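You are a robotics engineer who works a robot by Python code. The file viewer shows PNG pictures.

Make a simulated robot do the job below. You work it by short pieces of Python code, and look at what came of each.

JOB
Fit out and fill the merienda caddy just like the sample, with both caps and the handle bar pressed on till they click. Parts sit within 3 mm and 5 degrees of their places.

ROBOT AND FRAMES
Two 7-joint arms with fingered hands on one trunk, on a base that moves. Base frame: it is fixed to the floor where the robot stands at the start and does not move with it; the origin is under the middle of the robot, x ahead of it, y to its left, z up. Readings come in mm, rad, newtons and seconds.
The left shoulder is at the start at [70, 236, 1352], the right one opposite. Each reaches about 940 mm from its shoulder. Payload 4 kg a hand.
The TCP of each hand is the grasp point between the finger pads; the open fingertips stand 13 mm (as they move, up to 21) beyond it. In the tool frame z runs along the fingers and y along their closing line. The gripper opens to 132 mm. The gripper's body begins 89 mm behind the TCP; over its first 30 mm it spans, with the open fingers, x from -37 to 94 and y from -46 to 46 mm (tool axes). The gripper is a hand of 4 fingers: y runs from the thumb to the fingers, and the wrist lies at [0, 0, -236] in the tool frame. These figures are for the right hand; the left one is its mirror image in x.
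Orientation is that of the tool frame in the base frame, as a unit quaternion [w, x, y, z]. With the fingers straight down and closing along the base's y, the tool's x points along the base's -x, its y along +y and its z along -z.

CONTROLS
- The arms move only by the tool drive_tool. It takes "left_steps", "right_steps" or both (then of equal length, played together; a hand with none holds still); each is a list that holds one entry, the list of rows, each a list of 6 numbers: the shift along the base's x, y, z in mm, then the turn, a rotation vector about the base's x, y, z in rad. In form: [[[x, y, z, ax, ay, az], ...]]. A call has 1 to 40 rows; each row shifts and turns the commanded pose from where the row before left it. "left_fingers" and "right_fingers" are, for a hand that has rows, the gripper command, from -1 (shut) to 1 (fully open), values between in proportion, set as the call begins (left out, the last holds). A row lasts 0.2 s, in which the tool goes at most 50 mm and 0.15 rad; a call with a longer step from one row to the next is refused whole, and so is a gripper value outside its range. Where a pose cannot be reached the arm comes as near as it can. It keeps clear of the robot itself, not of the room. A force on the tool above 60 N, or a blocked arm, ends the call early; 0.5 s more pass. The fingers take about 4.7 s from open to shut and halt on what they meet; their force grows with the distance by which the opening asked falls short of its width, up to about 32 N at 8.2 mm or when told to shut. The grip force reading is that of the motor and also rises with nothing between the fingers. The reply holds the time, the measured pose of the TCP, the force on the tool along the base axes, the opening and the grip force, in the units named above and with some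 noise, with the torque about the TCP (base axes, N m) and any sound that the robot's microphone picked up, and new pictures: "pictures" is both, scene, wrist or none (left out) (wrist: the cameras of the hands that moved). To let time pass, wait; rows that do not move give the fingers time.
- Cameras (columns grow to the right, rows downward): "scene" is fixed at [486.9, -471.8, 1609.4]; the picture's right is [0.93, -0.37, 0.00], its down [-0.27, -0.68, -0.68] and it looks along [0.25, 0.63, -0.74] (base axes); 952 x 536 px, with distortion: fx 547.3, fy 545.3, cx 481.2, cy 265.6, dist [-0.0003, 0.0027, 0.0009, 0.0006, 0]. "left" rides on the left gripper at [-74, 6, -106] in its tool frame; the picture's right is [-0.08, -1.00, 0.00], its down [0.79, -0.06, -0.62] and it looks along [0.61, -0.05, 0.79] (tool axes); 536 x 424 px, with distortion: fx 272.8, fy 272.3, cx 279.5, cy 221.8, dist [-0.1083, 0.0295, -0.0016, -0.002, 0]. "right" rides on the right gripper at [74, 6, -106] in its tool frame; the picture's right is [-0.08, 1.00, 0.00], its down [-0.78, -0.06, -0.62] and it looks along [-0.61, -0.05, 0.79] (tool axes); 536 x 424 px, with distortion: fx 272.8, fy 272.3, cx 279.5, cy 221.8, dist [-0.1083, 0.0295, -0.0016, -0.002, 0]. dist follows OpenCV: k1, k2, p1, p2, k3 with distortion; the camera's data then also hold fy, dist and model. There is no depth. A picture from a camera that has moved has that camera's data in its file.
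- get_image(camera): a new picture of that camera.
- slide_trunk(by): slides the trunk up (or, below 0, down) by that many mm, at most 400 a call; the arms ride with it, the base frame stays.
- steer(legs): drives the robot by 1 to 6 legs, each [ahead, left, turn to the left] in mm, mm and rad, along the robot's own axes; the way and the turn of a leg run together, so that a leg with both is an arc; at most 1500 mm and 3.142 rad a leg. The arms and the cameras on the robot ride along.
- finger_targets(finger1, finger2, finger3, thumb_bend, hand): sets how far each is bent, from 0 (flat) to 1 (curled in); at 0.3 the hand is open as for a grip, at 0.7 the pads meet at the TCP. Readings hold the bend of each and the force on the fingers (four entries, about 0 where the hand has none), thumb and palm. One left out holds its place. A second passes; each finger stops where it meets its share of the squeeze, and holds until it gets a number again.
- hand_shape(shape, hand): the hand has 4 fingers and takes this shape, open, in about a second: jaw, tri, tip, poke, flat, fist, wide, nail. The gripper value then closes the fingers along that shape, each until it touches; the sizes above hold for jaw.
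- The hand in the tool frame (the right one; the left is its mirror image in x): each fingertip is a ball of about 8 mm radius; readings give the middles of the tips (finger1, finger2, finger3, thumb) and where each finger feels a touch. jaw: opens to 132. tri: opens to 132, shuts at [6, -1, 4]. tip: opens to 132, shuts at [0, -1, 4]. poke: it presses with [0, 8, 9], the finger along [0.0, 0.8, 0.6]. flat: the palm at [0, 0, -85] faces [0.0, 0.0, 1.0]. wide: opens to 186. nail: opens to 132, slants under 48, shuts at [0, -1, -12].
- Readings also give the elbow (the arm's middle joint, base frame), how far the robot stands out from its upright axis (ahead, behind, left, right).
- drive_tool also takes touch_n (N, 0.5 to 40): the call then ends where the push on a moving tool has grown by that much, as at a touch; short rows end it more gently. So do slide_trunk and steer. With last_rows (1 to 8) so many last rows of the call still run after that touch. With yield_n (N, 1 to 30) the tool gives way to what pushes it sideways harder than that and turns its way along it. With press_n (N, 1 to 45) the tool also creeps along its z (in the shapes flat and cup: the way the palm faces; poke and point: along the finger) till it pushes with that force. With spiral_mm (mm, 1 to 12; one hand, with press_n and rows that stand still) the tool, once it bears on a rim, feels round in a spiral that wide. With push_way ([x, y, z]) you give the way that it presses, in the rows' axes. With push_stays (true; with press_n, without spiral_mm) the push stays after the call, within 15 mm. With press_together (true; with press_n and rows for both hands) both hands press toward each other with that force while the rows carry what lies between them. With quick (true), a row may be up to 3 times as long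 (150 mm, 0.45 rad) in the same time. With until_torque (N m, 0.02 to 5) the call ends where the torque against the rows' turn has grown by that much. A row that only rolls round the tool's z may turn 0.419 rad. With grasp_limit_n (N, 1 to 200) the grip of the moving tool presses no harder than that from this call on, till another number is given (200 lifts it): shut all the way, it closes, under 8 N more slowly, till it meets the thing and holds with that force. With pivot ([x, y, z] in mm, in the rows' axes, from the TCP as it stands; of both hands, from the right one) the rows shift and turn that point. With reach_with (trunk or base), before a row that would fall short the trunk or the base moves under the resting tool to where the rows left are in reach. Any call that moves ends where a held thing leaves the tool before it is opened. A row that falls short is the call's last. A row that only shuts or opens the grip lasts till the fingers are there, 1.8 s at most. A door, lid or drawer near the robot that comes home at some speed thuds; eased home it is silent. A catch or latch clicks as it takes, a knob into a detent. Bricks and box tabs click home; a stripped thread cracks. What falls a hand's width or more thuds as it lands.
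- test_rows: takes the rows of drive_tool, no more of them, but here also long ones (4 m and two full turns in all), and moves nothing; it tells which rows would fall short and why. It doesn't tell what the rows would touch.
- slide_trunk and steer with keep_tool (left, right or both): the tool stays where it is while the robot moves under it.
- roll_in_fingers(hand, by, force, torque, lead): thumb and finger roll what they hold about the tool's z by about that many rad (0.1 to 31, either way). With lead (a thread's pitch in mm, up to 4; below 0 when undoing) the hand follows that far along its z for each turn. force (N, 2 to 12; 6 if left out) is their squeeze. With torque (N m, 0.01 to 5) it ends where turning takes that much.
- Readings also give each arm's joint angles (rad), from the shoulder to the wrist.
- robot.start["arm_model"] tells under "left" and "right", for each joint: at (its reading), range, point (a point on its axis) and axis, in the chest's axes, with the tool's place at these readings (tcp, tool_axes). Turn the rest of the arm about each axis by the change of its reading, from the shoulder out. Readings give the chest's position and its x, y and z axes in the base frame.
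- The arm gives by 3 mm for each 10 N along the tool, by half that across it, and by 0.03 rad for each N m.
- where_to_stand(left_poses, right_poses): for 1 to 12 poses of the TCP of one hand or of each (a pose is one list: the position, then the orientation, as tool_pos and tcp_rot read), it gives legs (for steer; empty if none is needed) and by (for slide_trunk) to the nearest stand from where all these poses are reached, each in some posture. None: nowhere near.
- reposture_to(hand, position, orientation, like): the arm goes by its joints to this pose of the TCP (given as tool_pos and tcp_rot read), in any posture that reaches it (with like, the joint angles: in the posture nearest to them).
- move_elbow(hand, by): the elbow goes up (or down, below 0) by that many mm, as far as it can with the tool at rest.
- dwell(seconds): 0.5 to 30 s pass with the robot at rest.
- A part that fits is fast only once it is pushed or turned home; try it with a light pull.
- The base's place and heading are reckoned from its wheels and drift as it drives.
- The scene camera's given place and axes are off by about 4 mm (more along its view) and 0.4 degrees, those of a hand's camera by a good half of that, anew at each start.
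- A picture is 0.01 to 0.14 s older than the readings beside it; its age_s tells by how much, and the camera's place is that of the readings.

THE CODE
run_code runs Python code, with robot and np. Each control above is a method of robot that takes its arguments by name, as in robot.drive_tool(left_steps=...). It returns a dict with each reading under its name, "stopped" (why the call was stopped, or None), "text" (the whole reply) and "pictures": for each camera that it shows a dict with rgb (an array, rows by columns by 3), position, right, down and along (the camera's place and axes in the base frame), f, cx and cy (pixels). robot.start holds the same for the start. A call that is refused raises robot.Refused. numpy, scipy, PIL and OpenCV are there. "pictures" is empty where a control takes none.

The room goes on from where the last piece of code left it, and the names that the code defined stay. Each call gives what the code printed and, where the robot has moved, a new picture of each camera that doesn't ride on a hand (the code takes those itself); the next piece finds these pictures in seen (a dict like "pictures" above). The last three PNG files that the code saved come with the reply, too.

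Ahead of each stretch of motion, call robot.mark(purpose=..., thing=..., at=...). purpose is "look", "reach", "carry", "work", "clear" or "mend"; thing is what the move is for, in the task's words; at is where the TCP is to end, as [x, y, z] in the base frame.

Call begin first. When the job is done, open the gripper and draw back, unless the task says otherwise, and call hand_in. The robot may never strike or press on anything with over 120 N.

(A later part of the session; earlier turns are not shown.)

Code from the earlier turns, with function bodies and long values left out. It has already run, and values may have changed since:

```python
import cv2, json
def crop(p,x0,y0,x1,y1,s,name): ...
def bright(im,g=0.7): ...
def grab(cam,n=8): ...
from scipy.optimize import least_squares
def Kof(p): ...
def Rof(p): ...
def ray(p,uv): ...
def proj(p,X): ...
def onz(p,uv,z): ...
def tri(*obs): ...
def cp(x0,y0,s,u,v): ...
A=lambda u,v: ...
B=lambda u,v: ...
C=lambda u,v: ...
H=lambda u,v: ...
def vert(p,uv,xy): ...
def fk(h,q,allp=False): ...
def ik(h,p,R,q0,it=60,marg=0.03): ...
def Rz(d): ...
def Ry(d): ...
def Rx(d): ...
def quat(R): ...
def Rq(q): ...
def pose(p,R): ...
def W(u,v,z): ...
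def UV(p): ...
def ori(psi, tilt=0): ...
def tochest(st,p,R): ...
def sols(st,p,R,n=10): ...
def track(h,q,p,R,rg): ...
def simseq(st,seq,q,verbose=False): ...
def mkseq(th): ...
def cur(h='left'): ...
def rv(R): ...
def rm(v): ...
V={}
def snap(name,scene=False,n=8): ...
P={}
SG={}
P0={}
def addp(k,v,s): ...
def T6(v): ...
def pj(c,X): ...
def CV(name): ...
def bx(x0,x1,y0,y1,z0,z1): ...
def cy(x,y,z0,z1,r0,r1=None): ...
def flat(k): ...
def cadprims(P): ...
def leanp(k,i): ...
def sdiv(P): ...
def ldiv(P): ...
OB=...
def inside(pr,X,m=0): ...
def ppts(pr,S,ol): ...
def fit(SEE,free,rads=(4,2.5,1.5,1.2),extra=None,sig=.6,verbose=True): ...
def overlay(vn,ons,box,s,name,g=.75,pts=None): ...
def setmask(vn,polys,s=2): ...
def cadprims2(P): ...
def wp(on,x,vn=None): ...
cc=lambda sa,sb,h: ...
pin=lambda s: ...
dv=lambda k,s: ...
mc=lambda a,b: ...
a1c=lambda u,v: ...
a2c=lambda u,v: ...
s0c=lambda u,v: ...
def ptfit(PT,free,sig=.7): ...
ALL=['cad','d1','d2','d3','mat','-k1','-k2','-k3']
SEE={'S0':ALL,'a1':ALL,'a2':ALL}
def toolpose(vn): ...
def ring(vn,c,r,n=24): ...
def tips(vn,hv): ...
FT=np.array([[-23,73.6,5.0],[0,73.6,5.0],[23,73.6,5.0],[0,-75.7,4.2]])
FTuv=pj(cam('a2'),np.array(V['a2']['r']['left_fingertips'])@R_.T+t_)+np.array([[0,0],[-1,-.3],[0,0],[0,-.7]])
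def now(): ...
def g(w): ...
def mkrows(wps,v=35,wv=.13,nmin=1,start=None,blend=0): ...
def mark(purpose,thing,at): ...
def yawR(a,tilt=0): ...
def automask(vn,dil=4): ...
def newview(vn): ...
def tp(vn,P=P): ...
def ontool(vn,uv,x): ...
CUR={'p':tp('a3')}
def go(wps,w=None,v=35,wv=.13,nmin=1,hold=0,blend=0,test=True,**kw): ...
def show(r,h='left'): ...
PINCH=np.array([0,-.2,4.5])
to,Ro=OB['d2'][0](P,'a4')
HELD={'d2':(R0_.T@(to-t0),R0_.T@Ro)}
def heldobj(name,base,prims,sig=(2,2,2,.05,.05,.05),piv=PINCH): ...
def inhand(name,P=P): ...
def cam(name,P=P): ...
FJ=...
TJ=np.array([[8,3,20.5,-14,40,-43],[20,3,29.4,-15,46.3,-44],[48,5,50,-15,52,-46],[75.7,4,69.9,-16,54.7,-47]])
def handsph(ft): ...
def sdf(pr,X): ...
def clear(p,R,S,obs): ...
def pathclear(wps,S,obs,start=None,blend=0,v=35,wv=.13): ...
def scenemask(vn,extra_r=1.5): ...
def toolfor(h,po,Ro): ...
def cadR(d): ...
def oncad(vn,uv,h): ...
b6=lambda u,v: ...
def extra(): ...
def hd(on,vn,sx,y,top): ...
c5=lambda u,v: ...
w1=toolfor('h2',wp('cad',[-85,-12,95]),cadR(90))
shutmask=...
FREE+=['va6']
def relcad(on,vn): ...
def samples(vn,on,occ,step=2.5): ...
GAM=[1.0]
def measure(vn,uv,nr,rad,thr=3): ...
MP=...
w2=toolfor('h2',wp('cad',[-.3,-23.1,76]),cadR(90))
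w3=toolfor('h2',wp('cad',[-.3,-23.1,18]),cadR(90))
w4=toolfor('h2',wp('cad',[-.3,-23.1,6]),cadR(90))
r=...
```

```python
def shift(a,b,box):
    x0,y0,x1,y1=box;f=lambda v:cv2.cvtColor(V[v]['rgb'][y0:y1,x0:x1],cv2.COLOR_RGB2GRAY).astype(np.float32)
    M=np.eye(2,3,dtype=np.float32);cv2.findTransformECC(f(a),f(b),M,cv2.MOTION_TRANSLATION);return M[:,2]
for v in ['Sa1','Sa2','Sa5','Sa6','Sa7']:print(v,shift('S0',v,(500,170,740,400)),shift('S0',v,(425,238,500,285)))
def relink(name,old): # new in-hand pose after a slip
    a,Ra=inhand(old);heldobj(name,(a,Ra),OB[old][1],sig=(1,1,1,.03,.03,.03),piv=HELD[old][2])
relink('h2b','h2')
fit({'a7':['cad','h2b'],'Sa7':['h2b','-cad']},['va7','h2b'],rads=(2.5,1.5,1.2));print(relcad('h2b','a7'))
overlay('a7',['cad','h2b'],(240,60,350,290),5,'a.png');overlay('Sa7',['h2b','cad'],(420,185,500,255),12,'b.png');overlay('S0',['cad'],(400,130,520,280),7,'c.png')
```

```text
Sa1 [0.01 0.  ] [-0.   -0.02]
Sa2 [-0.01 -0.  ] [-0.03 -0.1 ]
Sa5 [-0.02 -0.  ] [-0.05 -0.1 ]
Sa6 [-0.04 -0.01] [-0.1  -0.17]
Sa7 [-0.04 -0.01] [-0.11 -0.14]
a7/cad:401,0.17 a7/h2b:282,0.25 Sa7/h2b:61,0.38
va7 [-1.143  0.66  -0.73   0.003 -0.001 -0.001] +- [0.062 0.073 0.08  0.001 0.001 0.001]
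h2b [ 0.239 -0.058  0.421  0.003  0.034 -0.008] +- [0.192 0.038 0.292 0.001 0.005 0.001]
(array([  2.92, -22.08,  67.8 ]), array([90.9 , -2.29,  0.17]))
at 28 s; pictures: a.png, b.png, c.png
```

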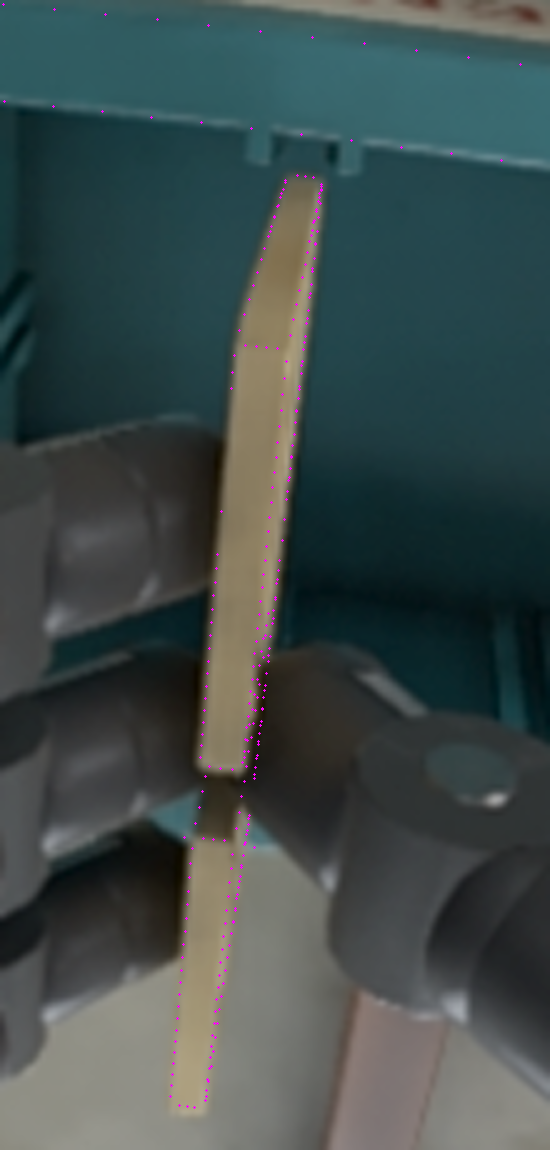

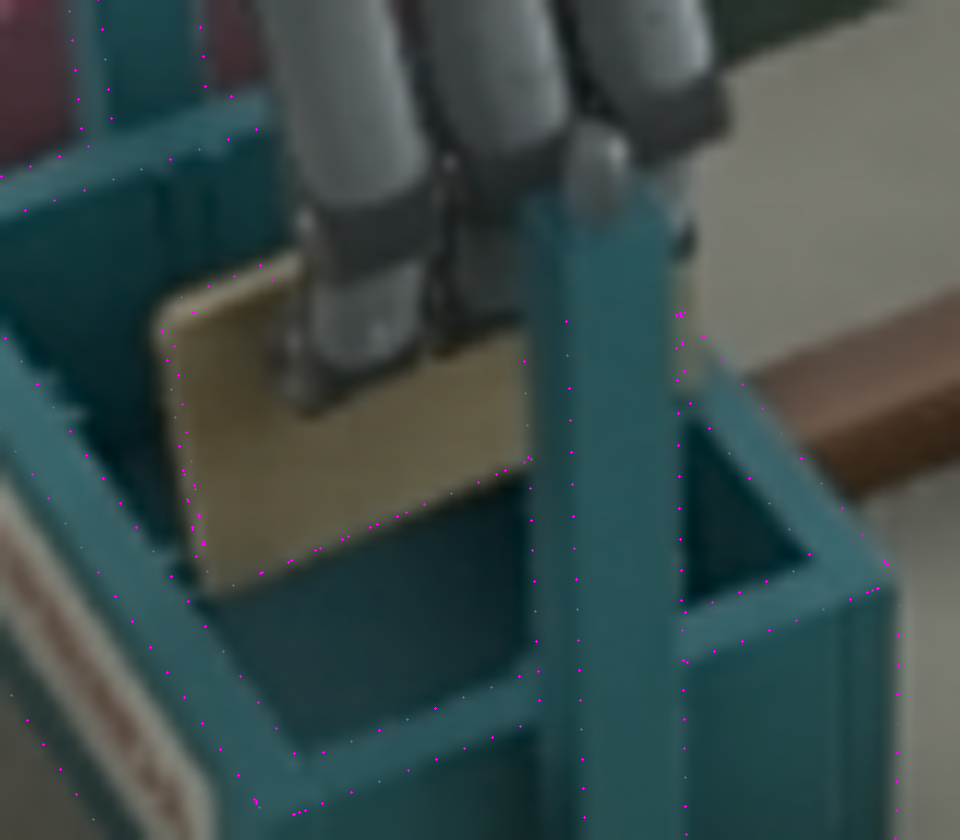

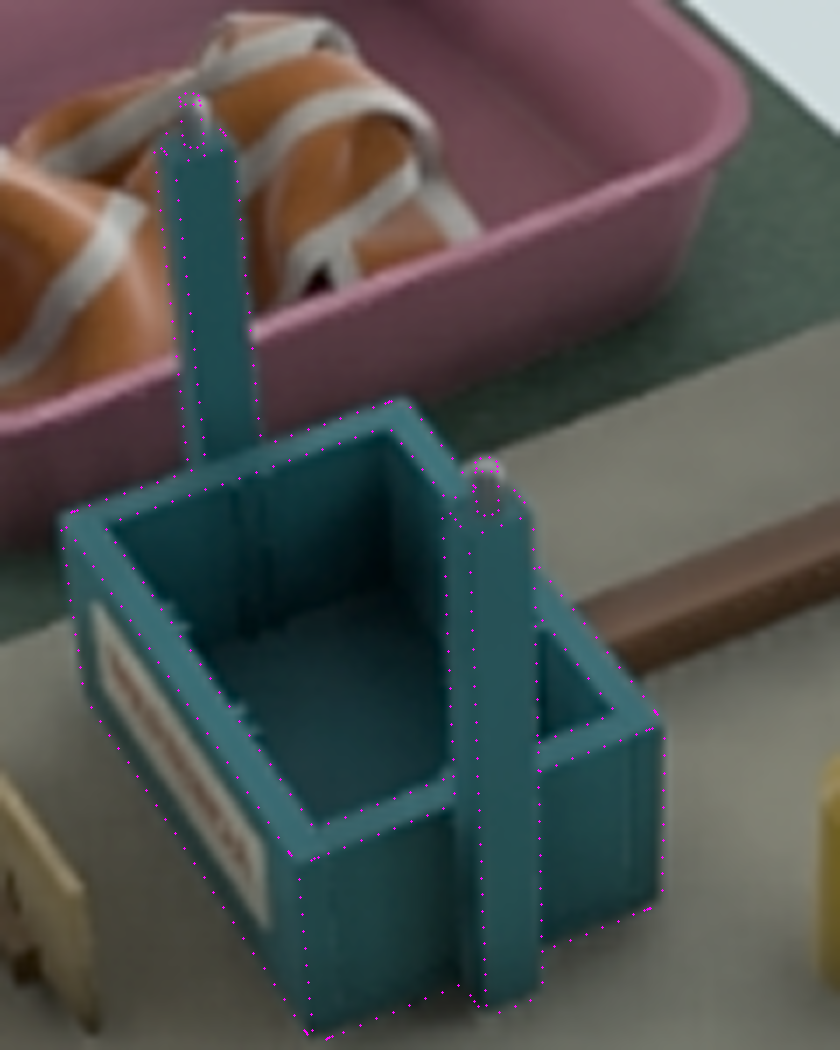

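```python
addp('ih',[0,0,0,0,0],[.004,.004,1.,1.,.004]);addp('is',[0,0,0,0,0],[.004,.004,1.,1.,.004])
_cam=cam
def cam(name,P=P):
    o,R,p=_cam(name,P);c=P['is' if name[0]=='S' else 'ih'];q=dict(p)
    q.update(f=p['f']*(1+c[0]),fy=p['fy']*(1+c[1]),cx=p['cx']+c[2],cy=p['cy']+c[3],dist=np.array(p['dist'])+[c[4],0,0,0,0]);return o,R,q
def extra():
    t,R=V['a2']['tp_'];Pq={'he':P['he'],'ih':P['ih']}
    return np.concatenate([((pj(cam('a2',Pq),FT@R.T+t)-FTuv)/.8).ravel(),[(P['cadd'][2]-70)/.25,(P['cadd'][6]-174)/.7]]+[(pj(cam(vn),f())[0]-uv)/.6 for vn,f,uv in MP])
FREE+=['ih','is','va7','h2b'];SEE['a7']=['cad','h2b'];SEE['Sa7']=['h2b','-cad'];SEE['Sa1']=['cad']
fit(SEE,FREE,rads=(2.5,1.5,1.2,1.),extra=extra);print(relcad('h2','a6'),relcad('h2b','a7'),np.array([np.linalg.norm(pj(cam(vn),f())[0]-uv) for vn,f,uv in MP]))
overlay('a7',['cad','h2b'],(240,60,350,290),5,'a.png');overlay('a4',ALL,(150,40,536,330),3,'b.png');overlay('S0',ALL,(320,130,520,300),6,'c.png')
```

```text
S0/cad:474,0.13 S0/d1:70,0.14 S0/d2:65,0.13 S0/d3:71,0.12 S0/mat:173,0.29 a1/cad:495,0.16 a1/d1:71,0.18 a1/d2:110,0.25 a1/d3:91,0.11 a1/mat:173,0.19 a2/cad:348,0.12 a2/d1:136,0.26 a2/d2:173,0.26 a2/d3:130,0.16 a2/mat:128,0.12 a0/d1:76,0.20 a0/d2:84,0.14 a0/d3:131,0.18 a0/mat:44,0.33 a3/cad:277,0.19 a3/d1:90,0.26 a3/d2:247,0.21 a3/d3:107,0.24 a3/mat:44,0.09 a4/cad:153,0.23 a4/d1:101,0.12 a4/d2:292,0.15 a4/d3:131,0.34 a4/mat:18,0.34 a5/cad:328,0.13 a5/d1:100,0.29 a5/d3:120,0.12 a5/mat:78,0.21 a5/h2:287,0.27 Sa5/h2:54,0.21 a6/cad:405,0.15 a6/h2:295,0.25 Sa6/h2:65,0.33 a7/cad:392,0.14 a7/h2b:272,0.20 Sa7/h2b:59,0.31 Sa1/cad:466,0.13
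he [-2.777 -2.29  -0.98  -0.001  0.001  0.004] +- [0.335 0.279 0.408 0.002 0.002 0.002]
sc [ 4.634 -4.574  1.466  0.005  0.006 -0.005] +- [2.129 1.888 3.42  0.002 0.002 0.002]
zb [831.437] +- [0.703]
cad [719.057 267.852   0.113] +- [0.511 0.484 0.002]
cadd [ 53.854  77.232  69.85    9.594   9.827   8.757 173.659  13.939   2.788  13.47 ] +- [0.149 0.198 0.154 0.055 0.058 0.055 0.351 0.073 0.143 0.36 ]
floor [7.999] +- [2.]
d1 [511.705 261.329   0.159] +- [0.441 0.505 0.003]
d2 [560.995 269.119   0.162] +- [0.393 0.456 0.002]
d3 [610.175 277.506   0.16 ] +- [0.407 0.442 0.002]
lean [-0.     0.003  0.004] +- [0.003 0.001 0.002]
dd [ 2.003 43.019 57.043  3.451 65.713 57.581 13.964 73.172] +- [0.012 0.148 0.27  0.111 0.22  0.286 0.135 0.333]
mat [772.052  88.038   0.158 259.029 301.37 ] +- [0.856 0.796 0.002 0.718 0.785]
va1 [ 0.8    0.39   0.441 -0.     0.002  0.002] +- [0.463 0.434 0.55  0.001 0.001 0.001]
va2 [-0.659 -0.242  1.12   0.001  0.001 -0.   ] +- [0.389 0.4   0.381 0.001 0.001 0.001]
va0 [ 0.748 -0.73   0.033 -0.001  0.001  0.   ] +- [0.642 0.684 0.692 0.002 0.002 0.001]
va3 [-0.958 -0.104  0.512 -0.001  0.003  0.001] +- [0.38  0.387 0.404 0.001 0.001 0.001]
va4 [ 0.7    0.462 -1.768 -0.001 -0.    -0.001] +- [0.383 0.386 0.439 0.001 0.001 0.001]
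va5 [ 0.135  0.764 -0.375  0.001  0.001 -0.002] +- [0.384 0.396 0.383 0.001 0.001 0.001]
h2 [ 0.868  0.958  0.99   0.046 -0.035 -0.001] +- [0.322 0.21  0.536 0.001 0.002 0.002]
va6 [ 0.013 -0.881  0.52   0.002  0.001 -0.   ] +- [0.479 0.519 0.401 0.001 0.001 0.001]
ih [-0.003 -0.004  0.278 -0.186  0.002] +- [0.002 0.001 0.439 0.664 0.001]
is [-0.    -0.002 -0.184 -0.226  0.   ] +- [0.003 0.003 0.936 0.956 0.004]
va7 [-0.751  0.372 -0.526  0.003 -0.001  0.001] +- [0.48  0.518 0.409 0.001 0.001 0.001]
h2b [ 0.643 -0.034  0.374  0.003  0.044 -0.006] +- [0.372 0.212 0.539 0.002 0.006 0.003]
(array([  0.08, -22.98,  84.85]), array([90.17, -0.06,  0.51])) (array([  3.73, -22.24,  68.  ]), array([90.86, -2.88,  0.13])) [0.27 0.6  0.97 0.65 0.46 0.3  1.12 2.9  1.04 1.01]
at 28 s; pictures: a.png, b.png, c.png
```

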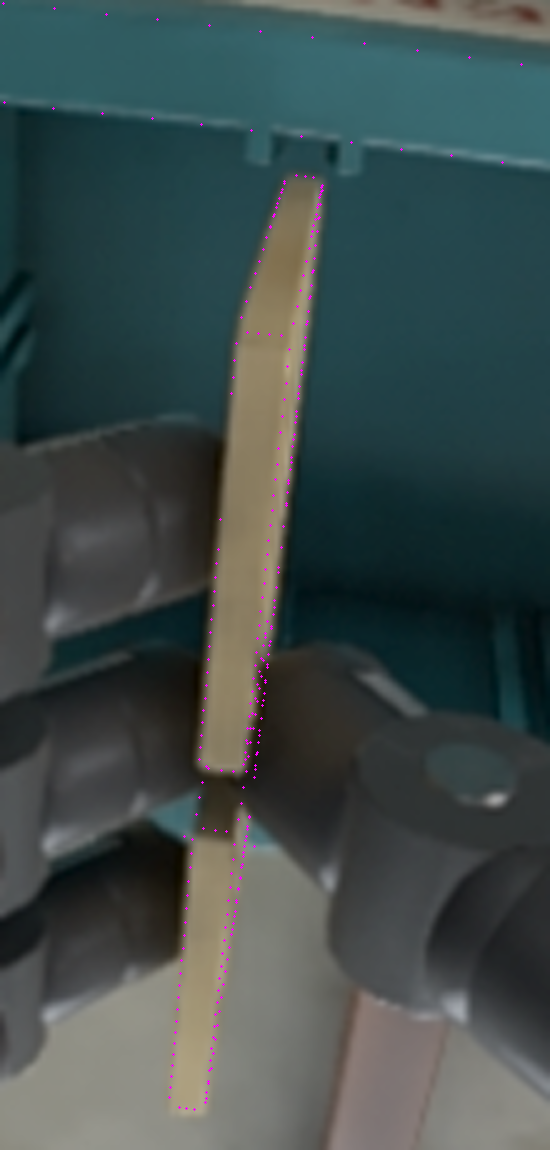

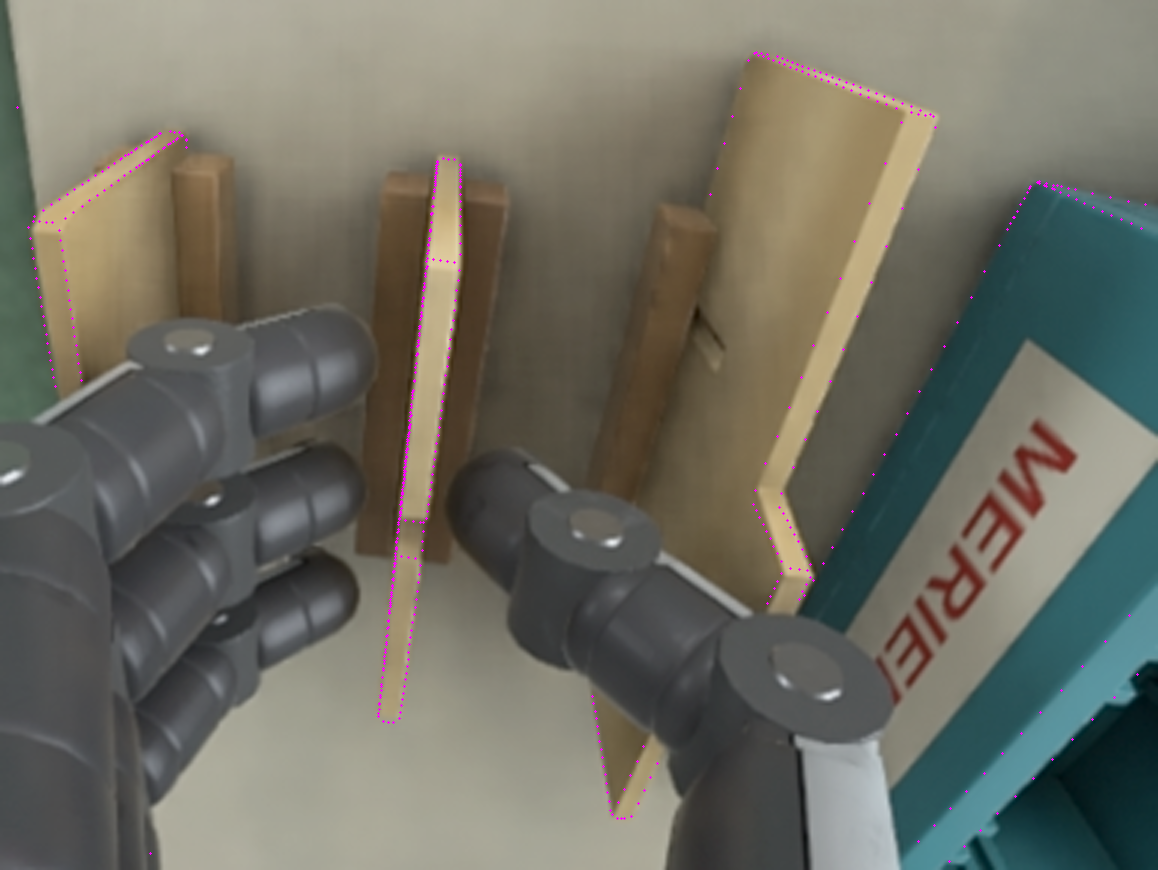

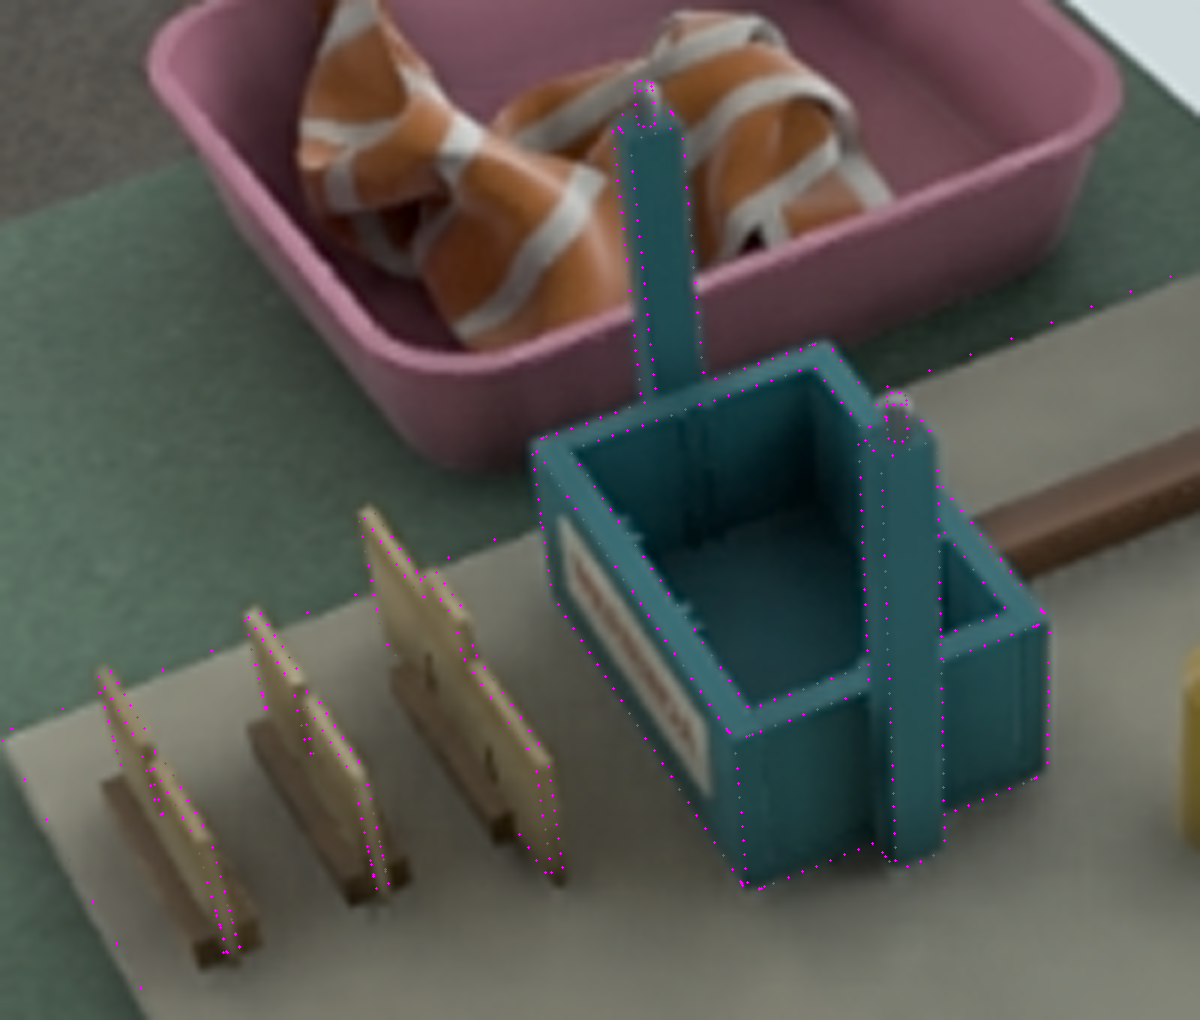

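```python
t,R=OB['d2'][0](P,'a4');c4=lambda u,v:cp(250,80,5,u,v)
for h in (57,58,59):
    print(h,[ (R.T@(onz(CV('a4'),c4(*uv),t[2]+hh)-t))[1].round(1) for uv,hh in [((248,59),0),((239,249),h),((189,664),h),((182,728),h),((150,999),h)]])
def solve2d(vn,pts,L,Hh,s,on):
    a0=P[on].copy()
    def res(x):
        P[on]=a0+[x[0],x[3],x[1],x[4],x[2],x[5]]
        return np.concatenate([pj(cam(vn),wp(on,[0,{'n':L,'s':s,'t':-s,'f':-L}[y],top*Hh],vn))[0]-uv for y,top,uv in pts])
    so=least_squares(res,np.zeros(6),x_scale=[1,1,.02,1,.02,.02]);e=res(so.x);out=relcad(on,vn),np.abs(e).max().round(2),P[on].copy();P[on]=a0;return out
c6=lambda u,v:cp(240,60,5,u,v)
p6=[('n',0,c6(309,162)),('n',1,c6(266,358)),('s',1,c6(221,775)),('t',1,c6(213,838)),('f',1,c6(186,1102))]
p7=[('n',0,c6(304,176)),('n',1,c6(264,348)),('s',1,c6(221,772)),('t',1,c6(213,838)),('f',1,c6(187,1114))]
for L,Hh in [(42,58),(42.5,58),(43,58),(42.5,57)]:print(L,Hh,solve2d('a6',p6,L,Hh,4,'h2')[:2],solve2d('a7',p7,L,Hh,4,'h2b')[:2])
```

```text
57 [np.float64(43.6), np.float64(41.9), np.float64(4.0), np.float64(-3.4), np.float64(-42.3)]
58 [np.float64(43.6), np.float64(42.3), np.float64(4.7), np.float64(-2.6), np.float64(-41.1)]
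59 [np.float64(43.6), np.float64(42.6), np.float64(5.4), np.float64(-1.8), np.float64(-39.9)]
42 58 ((array([ -1.17, -22.87,  85.58]), array([90.34, -0.43,  0.46])), np.float64(0.76)) ((array([  2.36, -22.32,  69.34]), array([90.79, -2.51, -0.11])), np.float64(0.81))
42.5 58 ((array([ -0.45, -22.88,  84.59]), array([90.34, -0.32,  0.47])), np.float64(0.7)) ((array([  3.12, -22.35,  68.33]), array([90.79, -2.41, -0.1 ])), np.float64(0.75))
43 58 ((array([  0.28, -22.89,  83.6 ]), array([90.34, -0.21,  0.48])), np.float64(0.65)) ((array([  3.87, -22.37,  67.32]), array([90.78, -2.31, -0.08])), np.float64(0.69))
42.5 57 ((array([ -0.75, -22.86,  85.78]), array([90.33, -0.15,  0.49])), np.float64(0.74)) ((array([  2.81, -22.32,  69.49]), array([90.78, -2.26, -0.08])), np.float64(0.78))
at 28 s; pictures: none, as the robot has not moved
```

```python
P['dd'][:]=[2,42.5,58,4,65.6,58,14,73.5];P0['dd']=P['dd'].copy();SG['dd']=np.array([.02,.05,.05,.05,.3,.1,.3,.5])
P['floor'][:]=10;FREE.remove('floor')
P['h2b']=solve2d('a7',p7,42.5,58,4,'h2b')[2]
CUR['p']=tp('a7')
go([toolfor('h2b',wp('cad',[0,-23.1,72.5]),cadR(90))],nmin=3)
def look(vn,ons,mask=None,scene=True,rads=(4,2,1.2)):
    snap(vn,scene);newview(vn)
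    if CURSTAND[0]:V[vn]['stand']=CURSTAND[0]
    if mask is not None: m=V[vn]['mask'].copy();setmask(vn,mask);V[vn]['mask']|=m
    fit({vn:ons},['v'+vn],rads=rads);print('   vision-cmd',tp(vn)[0]-CUR['p'][0],np.degrees(rv(tp(vn)[1]@CUR['p'][1].T)));CUR['p']=tp(vn)
    if scene:scenemask(vn)
CURSTAND=[None]
look('a8',['cad','-h2b'],shutmask);print(relcad('h2b','a8'))
overlay('a8',['cad','h2b'],(240,60,350,290),5,'a.png');overlay('Sa8',['h2b','cad'],(420,185,500,255),12,'b.png')
```

```text
stop: None | t 29.2 | F [-0.2, 0.6, 0.1] T [0.04, 0.02, 0.02] | w 2.3 gf 19.6 [5.8, 5.8, 6.1, 0.1, 18.4, 0.0] | q [ 1.96  0.27 -2.15  1.04 -1.26  0.64  0.82]
   extra {'left_touch': [[-22.6, 1.4, 3.5], [-1.0, 2.0, 4.2], [22.5, 2.5, 4.1], [0.2, -1.9, 2.6]]}
   meas [719.88 245.69 955.77] err [-1.74  0.22  1.73] rot err deg [-0.15  0.17  0.08]
a8/cad:376,0.15
va8 [ 0.953 -0.188 -0.39   0.001 -0.    -0.001] +- [0.07  0.089 0.108 0.001 0.001 0.001]
   vision-cmd [-1.   -0.18  0.91] [-0.08  0.16  0.04]
(array([ -1.17, -23.22,  73.41]), array([90.04,  0.17, -0.06]))
at 29 s; pictures: scene, a.png, b.png
```

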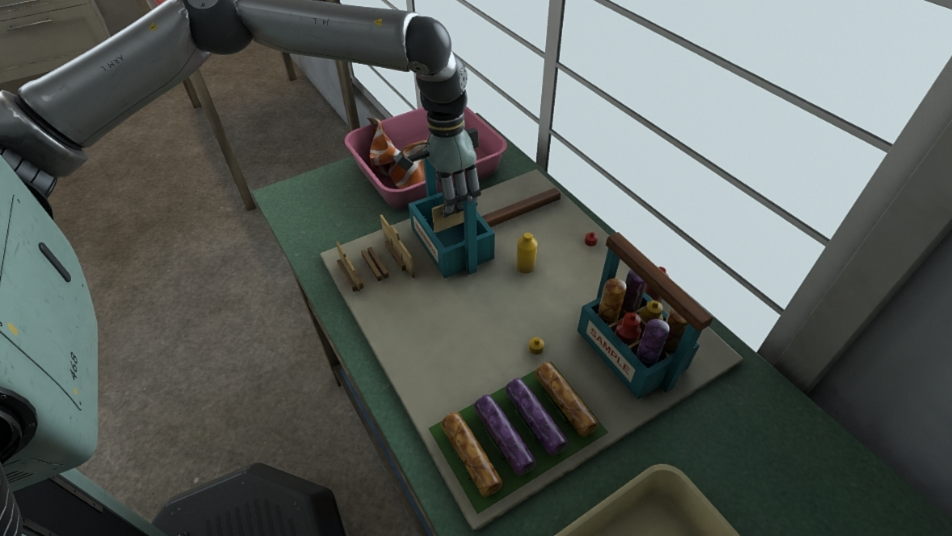

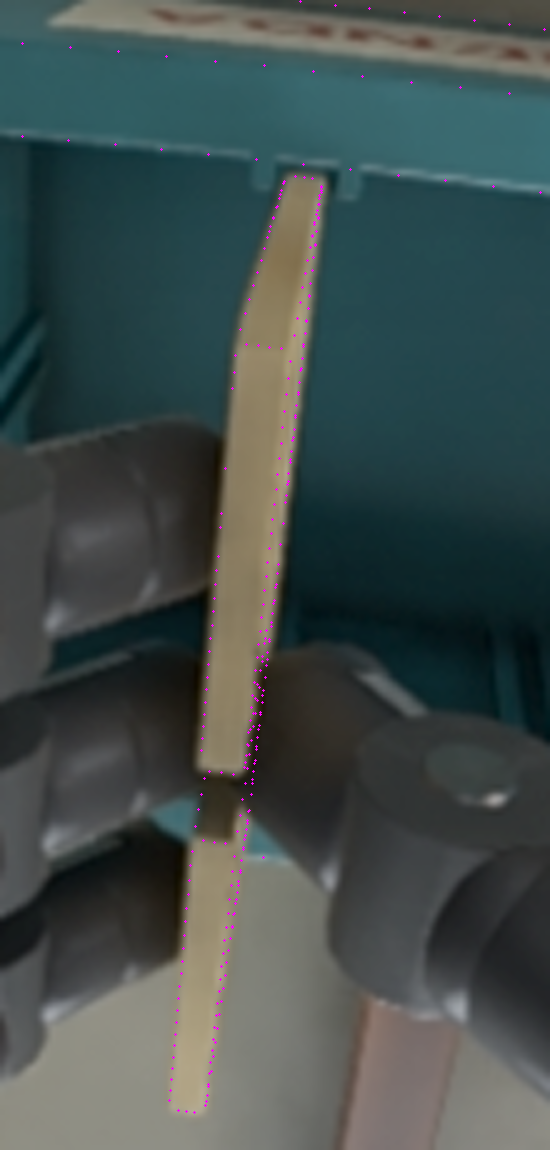

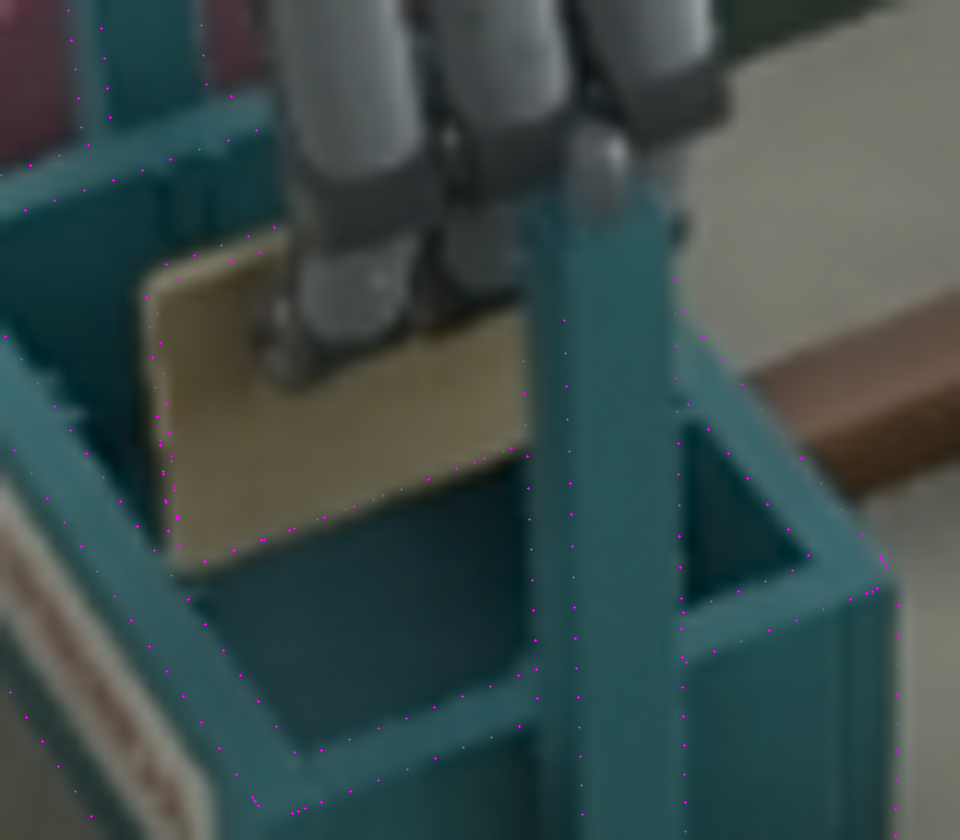

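```python
w3=toolfor('h2b',wp('cad',[-.7,-23.2,18]),cadR(90));w4=toolfor('h2b',wp('cad',[-.5,-23.1,6]),cadR(90))
r=go([toolfor('h2b',wp('cad',[-.7,-23.2,70]),cadR(90)),w3],v=4.5,touch_n=3)
if not r['stopped']: r=go([w4],v=1.5,touch_n=2.5)
look('a9',['cad','-h2b'],shutmask);print(relcad('h2b','a9'))
overlay('a9',['cad','h2b'],(0,0,536,424),2,'a.png')
```

```text
stop: None | t 32.2 | F [-1.6, -0.9, 1.3] T [-0.01, 0.04, 0.07] | w 2.5 gf 19.9 [7.3, 5.7, 5.6, 0.0, 18.3, 0.0] | q [ 1.86  0.28 -2.14  1.04 -1.2   0.57  0.83]
   extra {'left_touch': [[-23.0, 2.5, 3.9], [0.1, 2.2, 4.1], [23.3, 2.0, 3.2], [-0.8, -1.9, 3.3]]}
   meas [720.74 245.94 898.67] err [-0.2   0.65 -0.87] rot err deg [-0.2   0.32 -0.39]
stop: stopped in row 7 (left hand): the force on the tool changed by as much as was asked; the commanded pose now lies on the row's line, as far along as the tool got | t 34.1 | F [0.8, -0.6, -0.1] T [0.01, -0.01, 0.05] | w 2.5 gf 19.7 [6.9, 5.5, 5.8, 0.1, 18.9, 0.0] | q [ 1.85  0.28 -2.14  1.04 -1.19  0.56  0.84]
   extra {'left_touch': [[-23.1, 2.1, 3.4], [0.5, 2.3, 4.0], [23.8, 2.6, 3.7], [0.1, -2.0, 3.2]], 'stopped in row 7 (left hand)': "the force on the tool changed by as much as was asked; the commanded pose now lies on the row's line, as far along as the tool got"}
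   meas [719.81 245.67 893.2 ] err [-1.32  0.26  5.66] rot err deg [-0.26  0.36 -0.34]
a9/cad:345,0.12
va9 [ 0.618  0.412 -1.013  0.002 -0.001  0.   ] +- [0.031 0.055 0.074 0.001 0.001 0.   ]
   vision-cmd [ 1.33 -0.42 -0.72] [ 0.14 -0.04  0.02]
(array([ -0.8 , -23.32,  10.94]), array([89.69,  0.33, -0.08]))
at 34 s; pictures: scene, a.png
```

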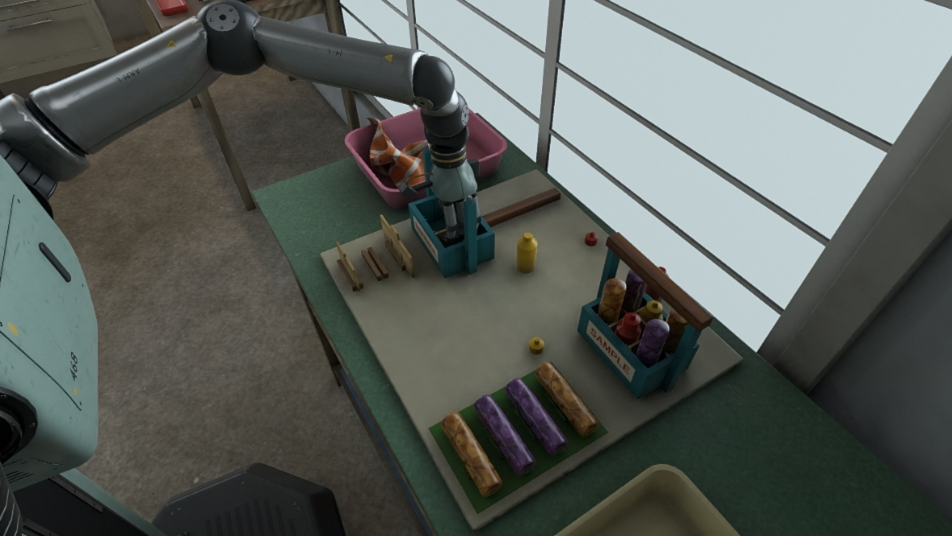

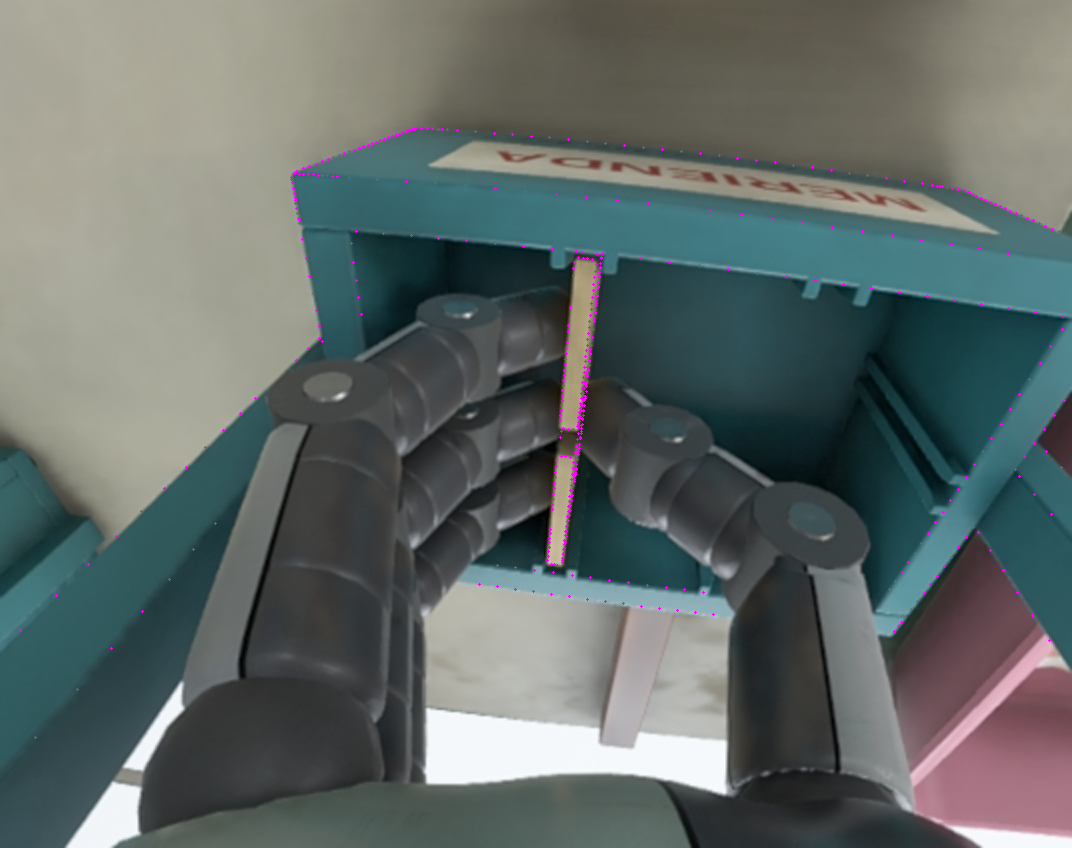

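```python
def ftw(w,shape='jaw'):
    y=w/2+7.3;o=[103,-13]
    f=[[-23,y,5],[0,y,5],[23,y,5],[0,-(w/2+9.3),3]]
    if shape=='tip':f[0][1:]=o;f[2][1:]=o
    return np.array(f,float)
FJ[0]=[8,5,25,-10,38.5,-43];TJ[0]=[8,3,18.5,-15,39.5,-42]
p,R=CUR['p'];mark('clear','first short divider',p+[0,0,45])
go([],w=14,hold=2)
Rg=yawR(P['d1'][2]+np.pi/2)@Rx(-6.5);tg=wp('d1',[0,0,48])-Rg@PINCH
ea=cadR(0)[:,0];eb=cadR(0)[:,1];Z=np.array([0,0,1.])
wps=[(p+45*Z,R),(p+60*Z-80*ea+10*eb,R),(tg+50*Z,Rg),(tg+24*Z,Rg)]
print(pathclear(wps,handsph(ftw(14)),['cad','d3','d1']))
mark('reach','second short divider',tg)
go(wps,v=30)
look('b1',['cad','d1','d3','-k1','-k3'])
overlay('b1',['cad','d1','d3','-k1','-k3'],(0,0,536,424),2,'a.png')
```

```text
stop: None | t 35.6 | F [0.1, 0.4, -0.1] T [-0.01, -0.03, -0.03] | w 14.0 gf 0.0 [0.0, 0.1, 0.2, 0.0, 0.0, 0.0] | q [ 1.85  0.28 -2.14  1.04 -1.19  0.56  0.84]
   extra {'left_mean force': [0.14, -0.09, 0.08], 'right_mean force': [-0.03, 0.14, 0.0]}
   meas [719.79 245.53 893.22] err [-1.35  0.27  0.74] rot err deg [-0.15  0.01 -0.08]
(7.8, 'f2', 'cad', 5, 0)
stop: None | t 39.6 | F [0.6, -0.8, 0.1] T [-0.01, 0.0, 0.02] | w 12.3 gf 0.1 [0.0, 0.1, 0.0, 0.0, 0.0, 0.0] | q [ 2.14  0.6  -2.22  1.98 -1.13  0.42 -0.19]
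   meas [509.59 261.73 906.77] err [-2.41  0.35 -1.16] rot err deg [0.05 0.23 0.06]
b1/cad:121,0.32 b1/d1:264,0.19 b1/d3:147,0.31
vb1 [ 0.799 -0.063  0.474  0.006  0.002  0.001] +- [0.042 0.102 0.089 0.001 0.001 0.001]
   vision-cmd [-1.52  0.31 -0.62] [0.41 0.33 0.09]
at 40 s; pictures: scene, a.png
```

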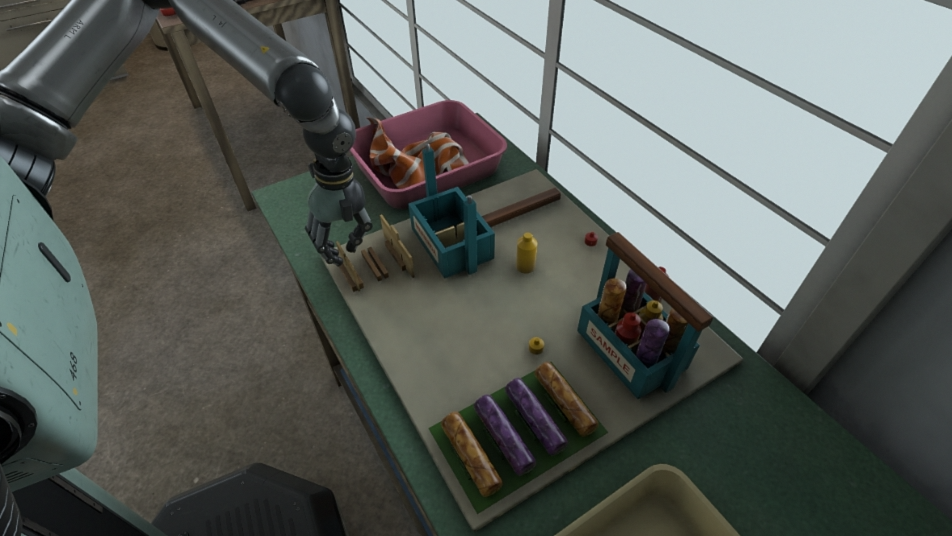

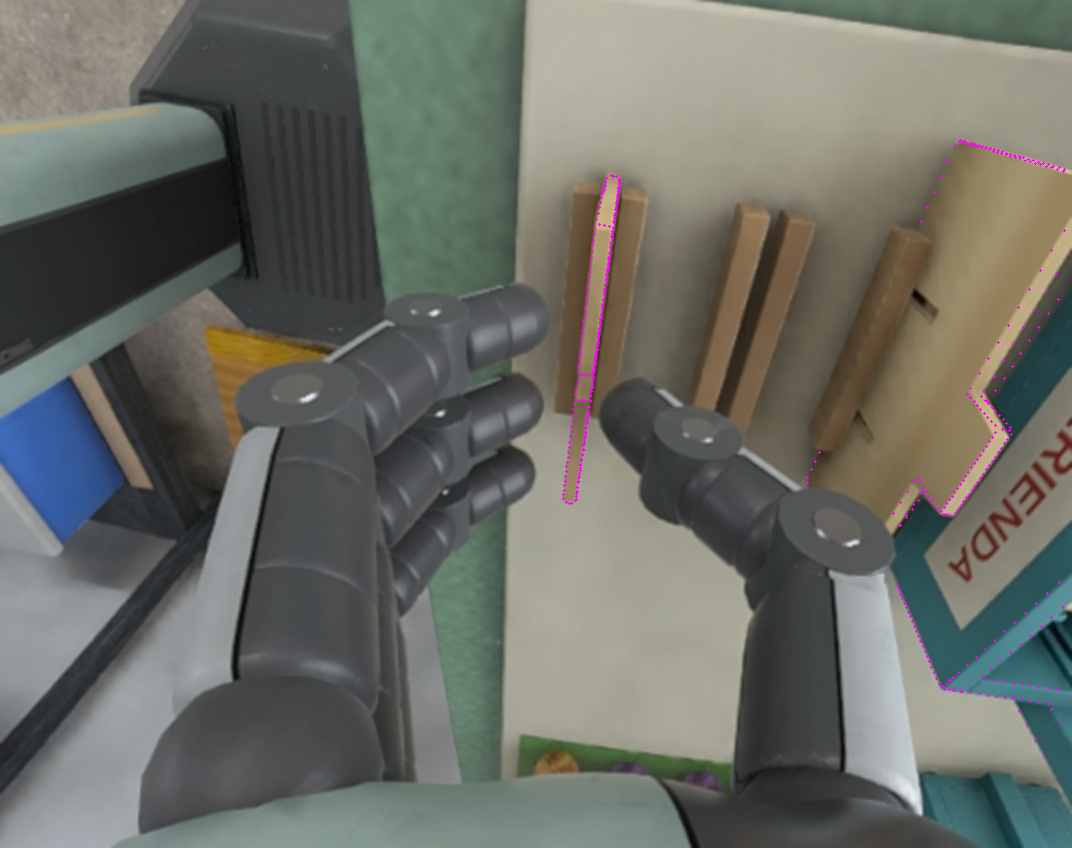

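```python
PINCH=np.array([0,0.,4.2])
Rg=yawR(P['d1'][2]+np.pi/2)@Rx(-7);tg=wp('d1',[0,0.3,47])-Rg@PINCH
go([(tg,Rg)],v=10)
r=go([],w=0,hold=3,grasp_limit_n=20)
assert r['left_finger forces'][4]>8 and r['left_gripper_width']>1
to,Ro=OB['d1'][0](P,None);heldobj('h1',(Rg.T@(to-tg),Rg.T@Ro),sdiv)
w1=toolfor('h1',wp('cad',[-85,12,95]),cadR(-90));w2=toolfor('h1',wp('cad',[0,23.1,88]),cadR(-90));w3=toolfor('h1',wp('cad',[0,23.1,78]),cadR(-90))
wps=[(tg+[0,0,25],Rg),(tg+[0,0,70],Rg),(tg+[20,3,95],Rg),w1,w2,w3]
print(pathclear(wps,handsph(ftw(2)),['cad','d3']))
mark('carry','second short divider',toolfor('h1',wp('cad',[0,23.1,10]),cadR(-90))[0])
go(wps,v=22)
look('b2',['cad','-h1'],shutmask);print(relcad('h1','b2'))
overlay('b2',['cad','h1'],(240,60,350,290),5,'a.png');overlay('Sb2',['h1','cad'],(410,170,490,240),12,'b.png')
```

```text
stop: None | t 40.7 | F [0.0, -0.3, -0.4] T [0.0, -0.03, 0.01] | w 12.3 gf 0.1 [0.0, 0.0, 0.1, 0.1, 0.0, 0.0] | q [ 2.05  0.62 -2.18  1.96 -1.15  0.35 -0.21]
   meas [512.67 262.19 883.46] err [0.51 0.48 0.85] rot err deg [-0.46 -0.41  0.19]
stop: None | t 42.2 | F [0.0, -0.6, -0.5] T [0.02, 0.01, 0.01] | w 0.1 gf 20.7 [6.7, 6.1, 6.7, 0.0, 19.3, 0.0] | q [ 2.05  0.62 -2.18  1.96 -1.15  0.35 -0.21]
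   extra {'left_mean force': [-0.04, -0.03, 0.32], 'left_touch': [[-22.8, 1.6, 3.9], [-0.7, 1.9, 4.4], [23.1, 2.3, 4.5], [-0.8, -2.0, 3.7]], 'right_mean force': [0.16, -0.02, -0.11]}
   meas [512.42 262.1  883.35] err [0.26 0.39 0.74] rot err deg [-0.44 -0.39  0.15]
Traceback (most recent call last):
  File "code35", line 6, in <module>
    assert r['left_finger forces'][4]>8 and r['left_gripper_width']>1
           ^^^^^^^^^^^^^^^^^^^^^^^^^^^^^^^^^^^^^^^^^^^^^^^^^^^^^^^^^^
AssertionError
at 42 s; pictures: scene
```

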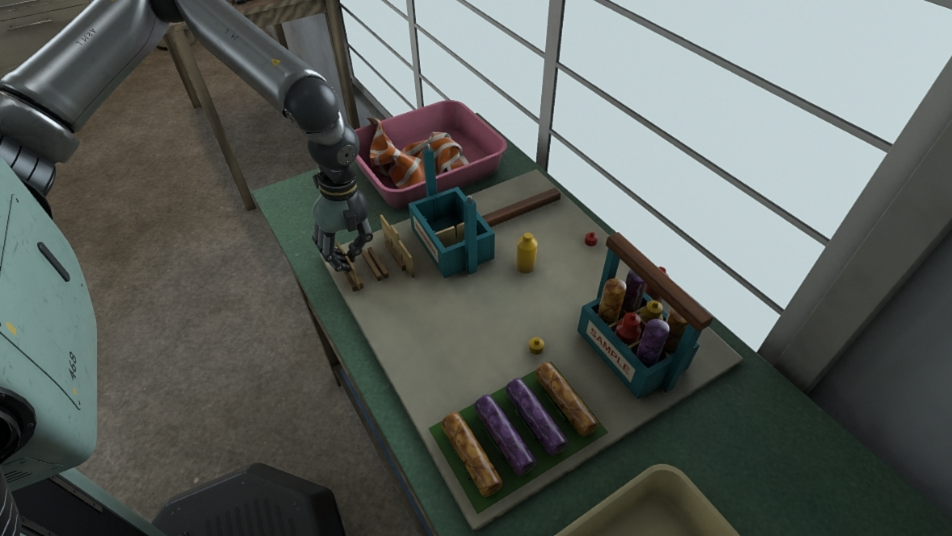

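```python
to,Ro=OB['d1'][0](P,None);heldobj('h1',(Rg.T@(to-tg),Rg.T@Ro),sdiv)
w1=toolfor('h1',wp('cad',[-85,12,95]),cadR(-90));w2=toolfor('h1',wp('cad',[0,23.1,88]),cadR(-90));w3=toolfor('h1',wp('cad',[0,23.1,78]),cadR(-90))
wps=[(tg+[0,0,25],Rg),(tg+[0,0,70],Rg),(tg+[20,3,95],Rg),w1,w2,w3]
print(pathclear(wps,handsph(ftw(2)),['cad','d3']))
mark('carry','second short divider',toolfor('h1',wp('cad',[0,23.1,10]),cadR(-90))[0])
go(wps,v=22)
look('b2',['cad','-h1'],shutmask);print(relcad('h1','b2'))
overlay('b2',['cad','h1'],(240,60,350,290),5,'a.png');overlay('Sb2',['h1','cad'],(410,170,490,240),12,'b.png')
```

```text
(11.7, 'f2', 'cad', 4, 18)
stop: None | t 47.1 | F [-0.3, -1.1, -0.4] T [0.0, -0.01, -0.01] | w 0.1 gf 20.5 [6.7, 6.0, 6.6, 0.1, 19.7, 0.0] | q [ 2.04  0.12 -2.45  1.01 -1.23  0.74 -2.3 ]
   extra {'left_touch': [[-23.2, 2.3, 4.1], [-1.1, 2.8, 3.8], [22.9, 2.3, 5.6], [0.2, -1.7, 3.4]]}
   meas [718.1  290.28 960.83] err [ 1.3  -0.05  0.22] rot err deg [-0.17  0.75  0.22]
b2/cad:387,0.15
vb2 [ 0.659  0.091 -0.743 -0.001  0.001 -0.001] +- [0.059 0.079 0.083 0.001 0.001 0.001]
   vision-cmd [ 2.76  0.22 -0.79] [-0.24  0.82  0.18]
(array([ 2.02, 22.88, 77.22]), array([-89.82,   0.84,  -0.14]))
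at 47 s; pictures: scene, a.png, b.png
```

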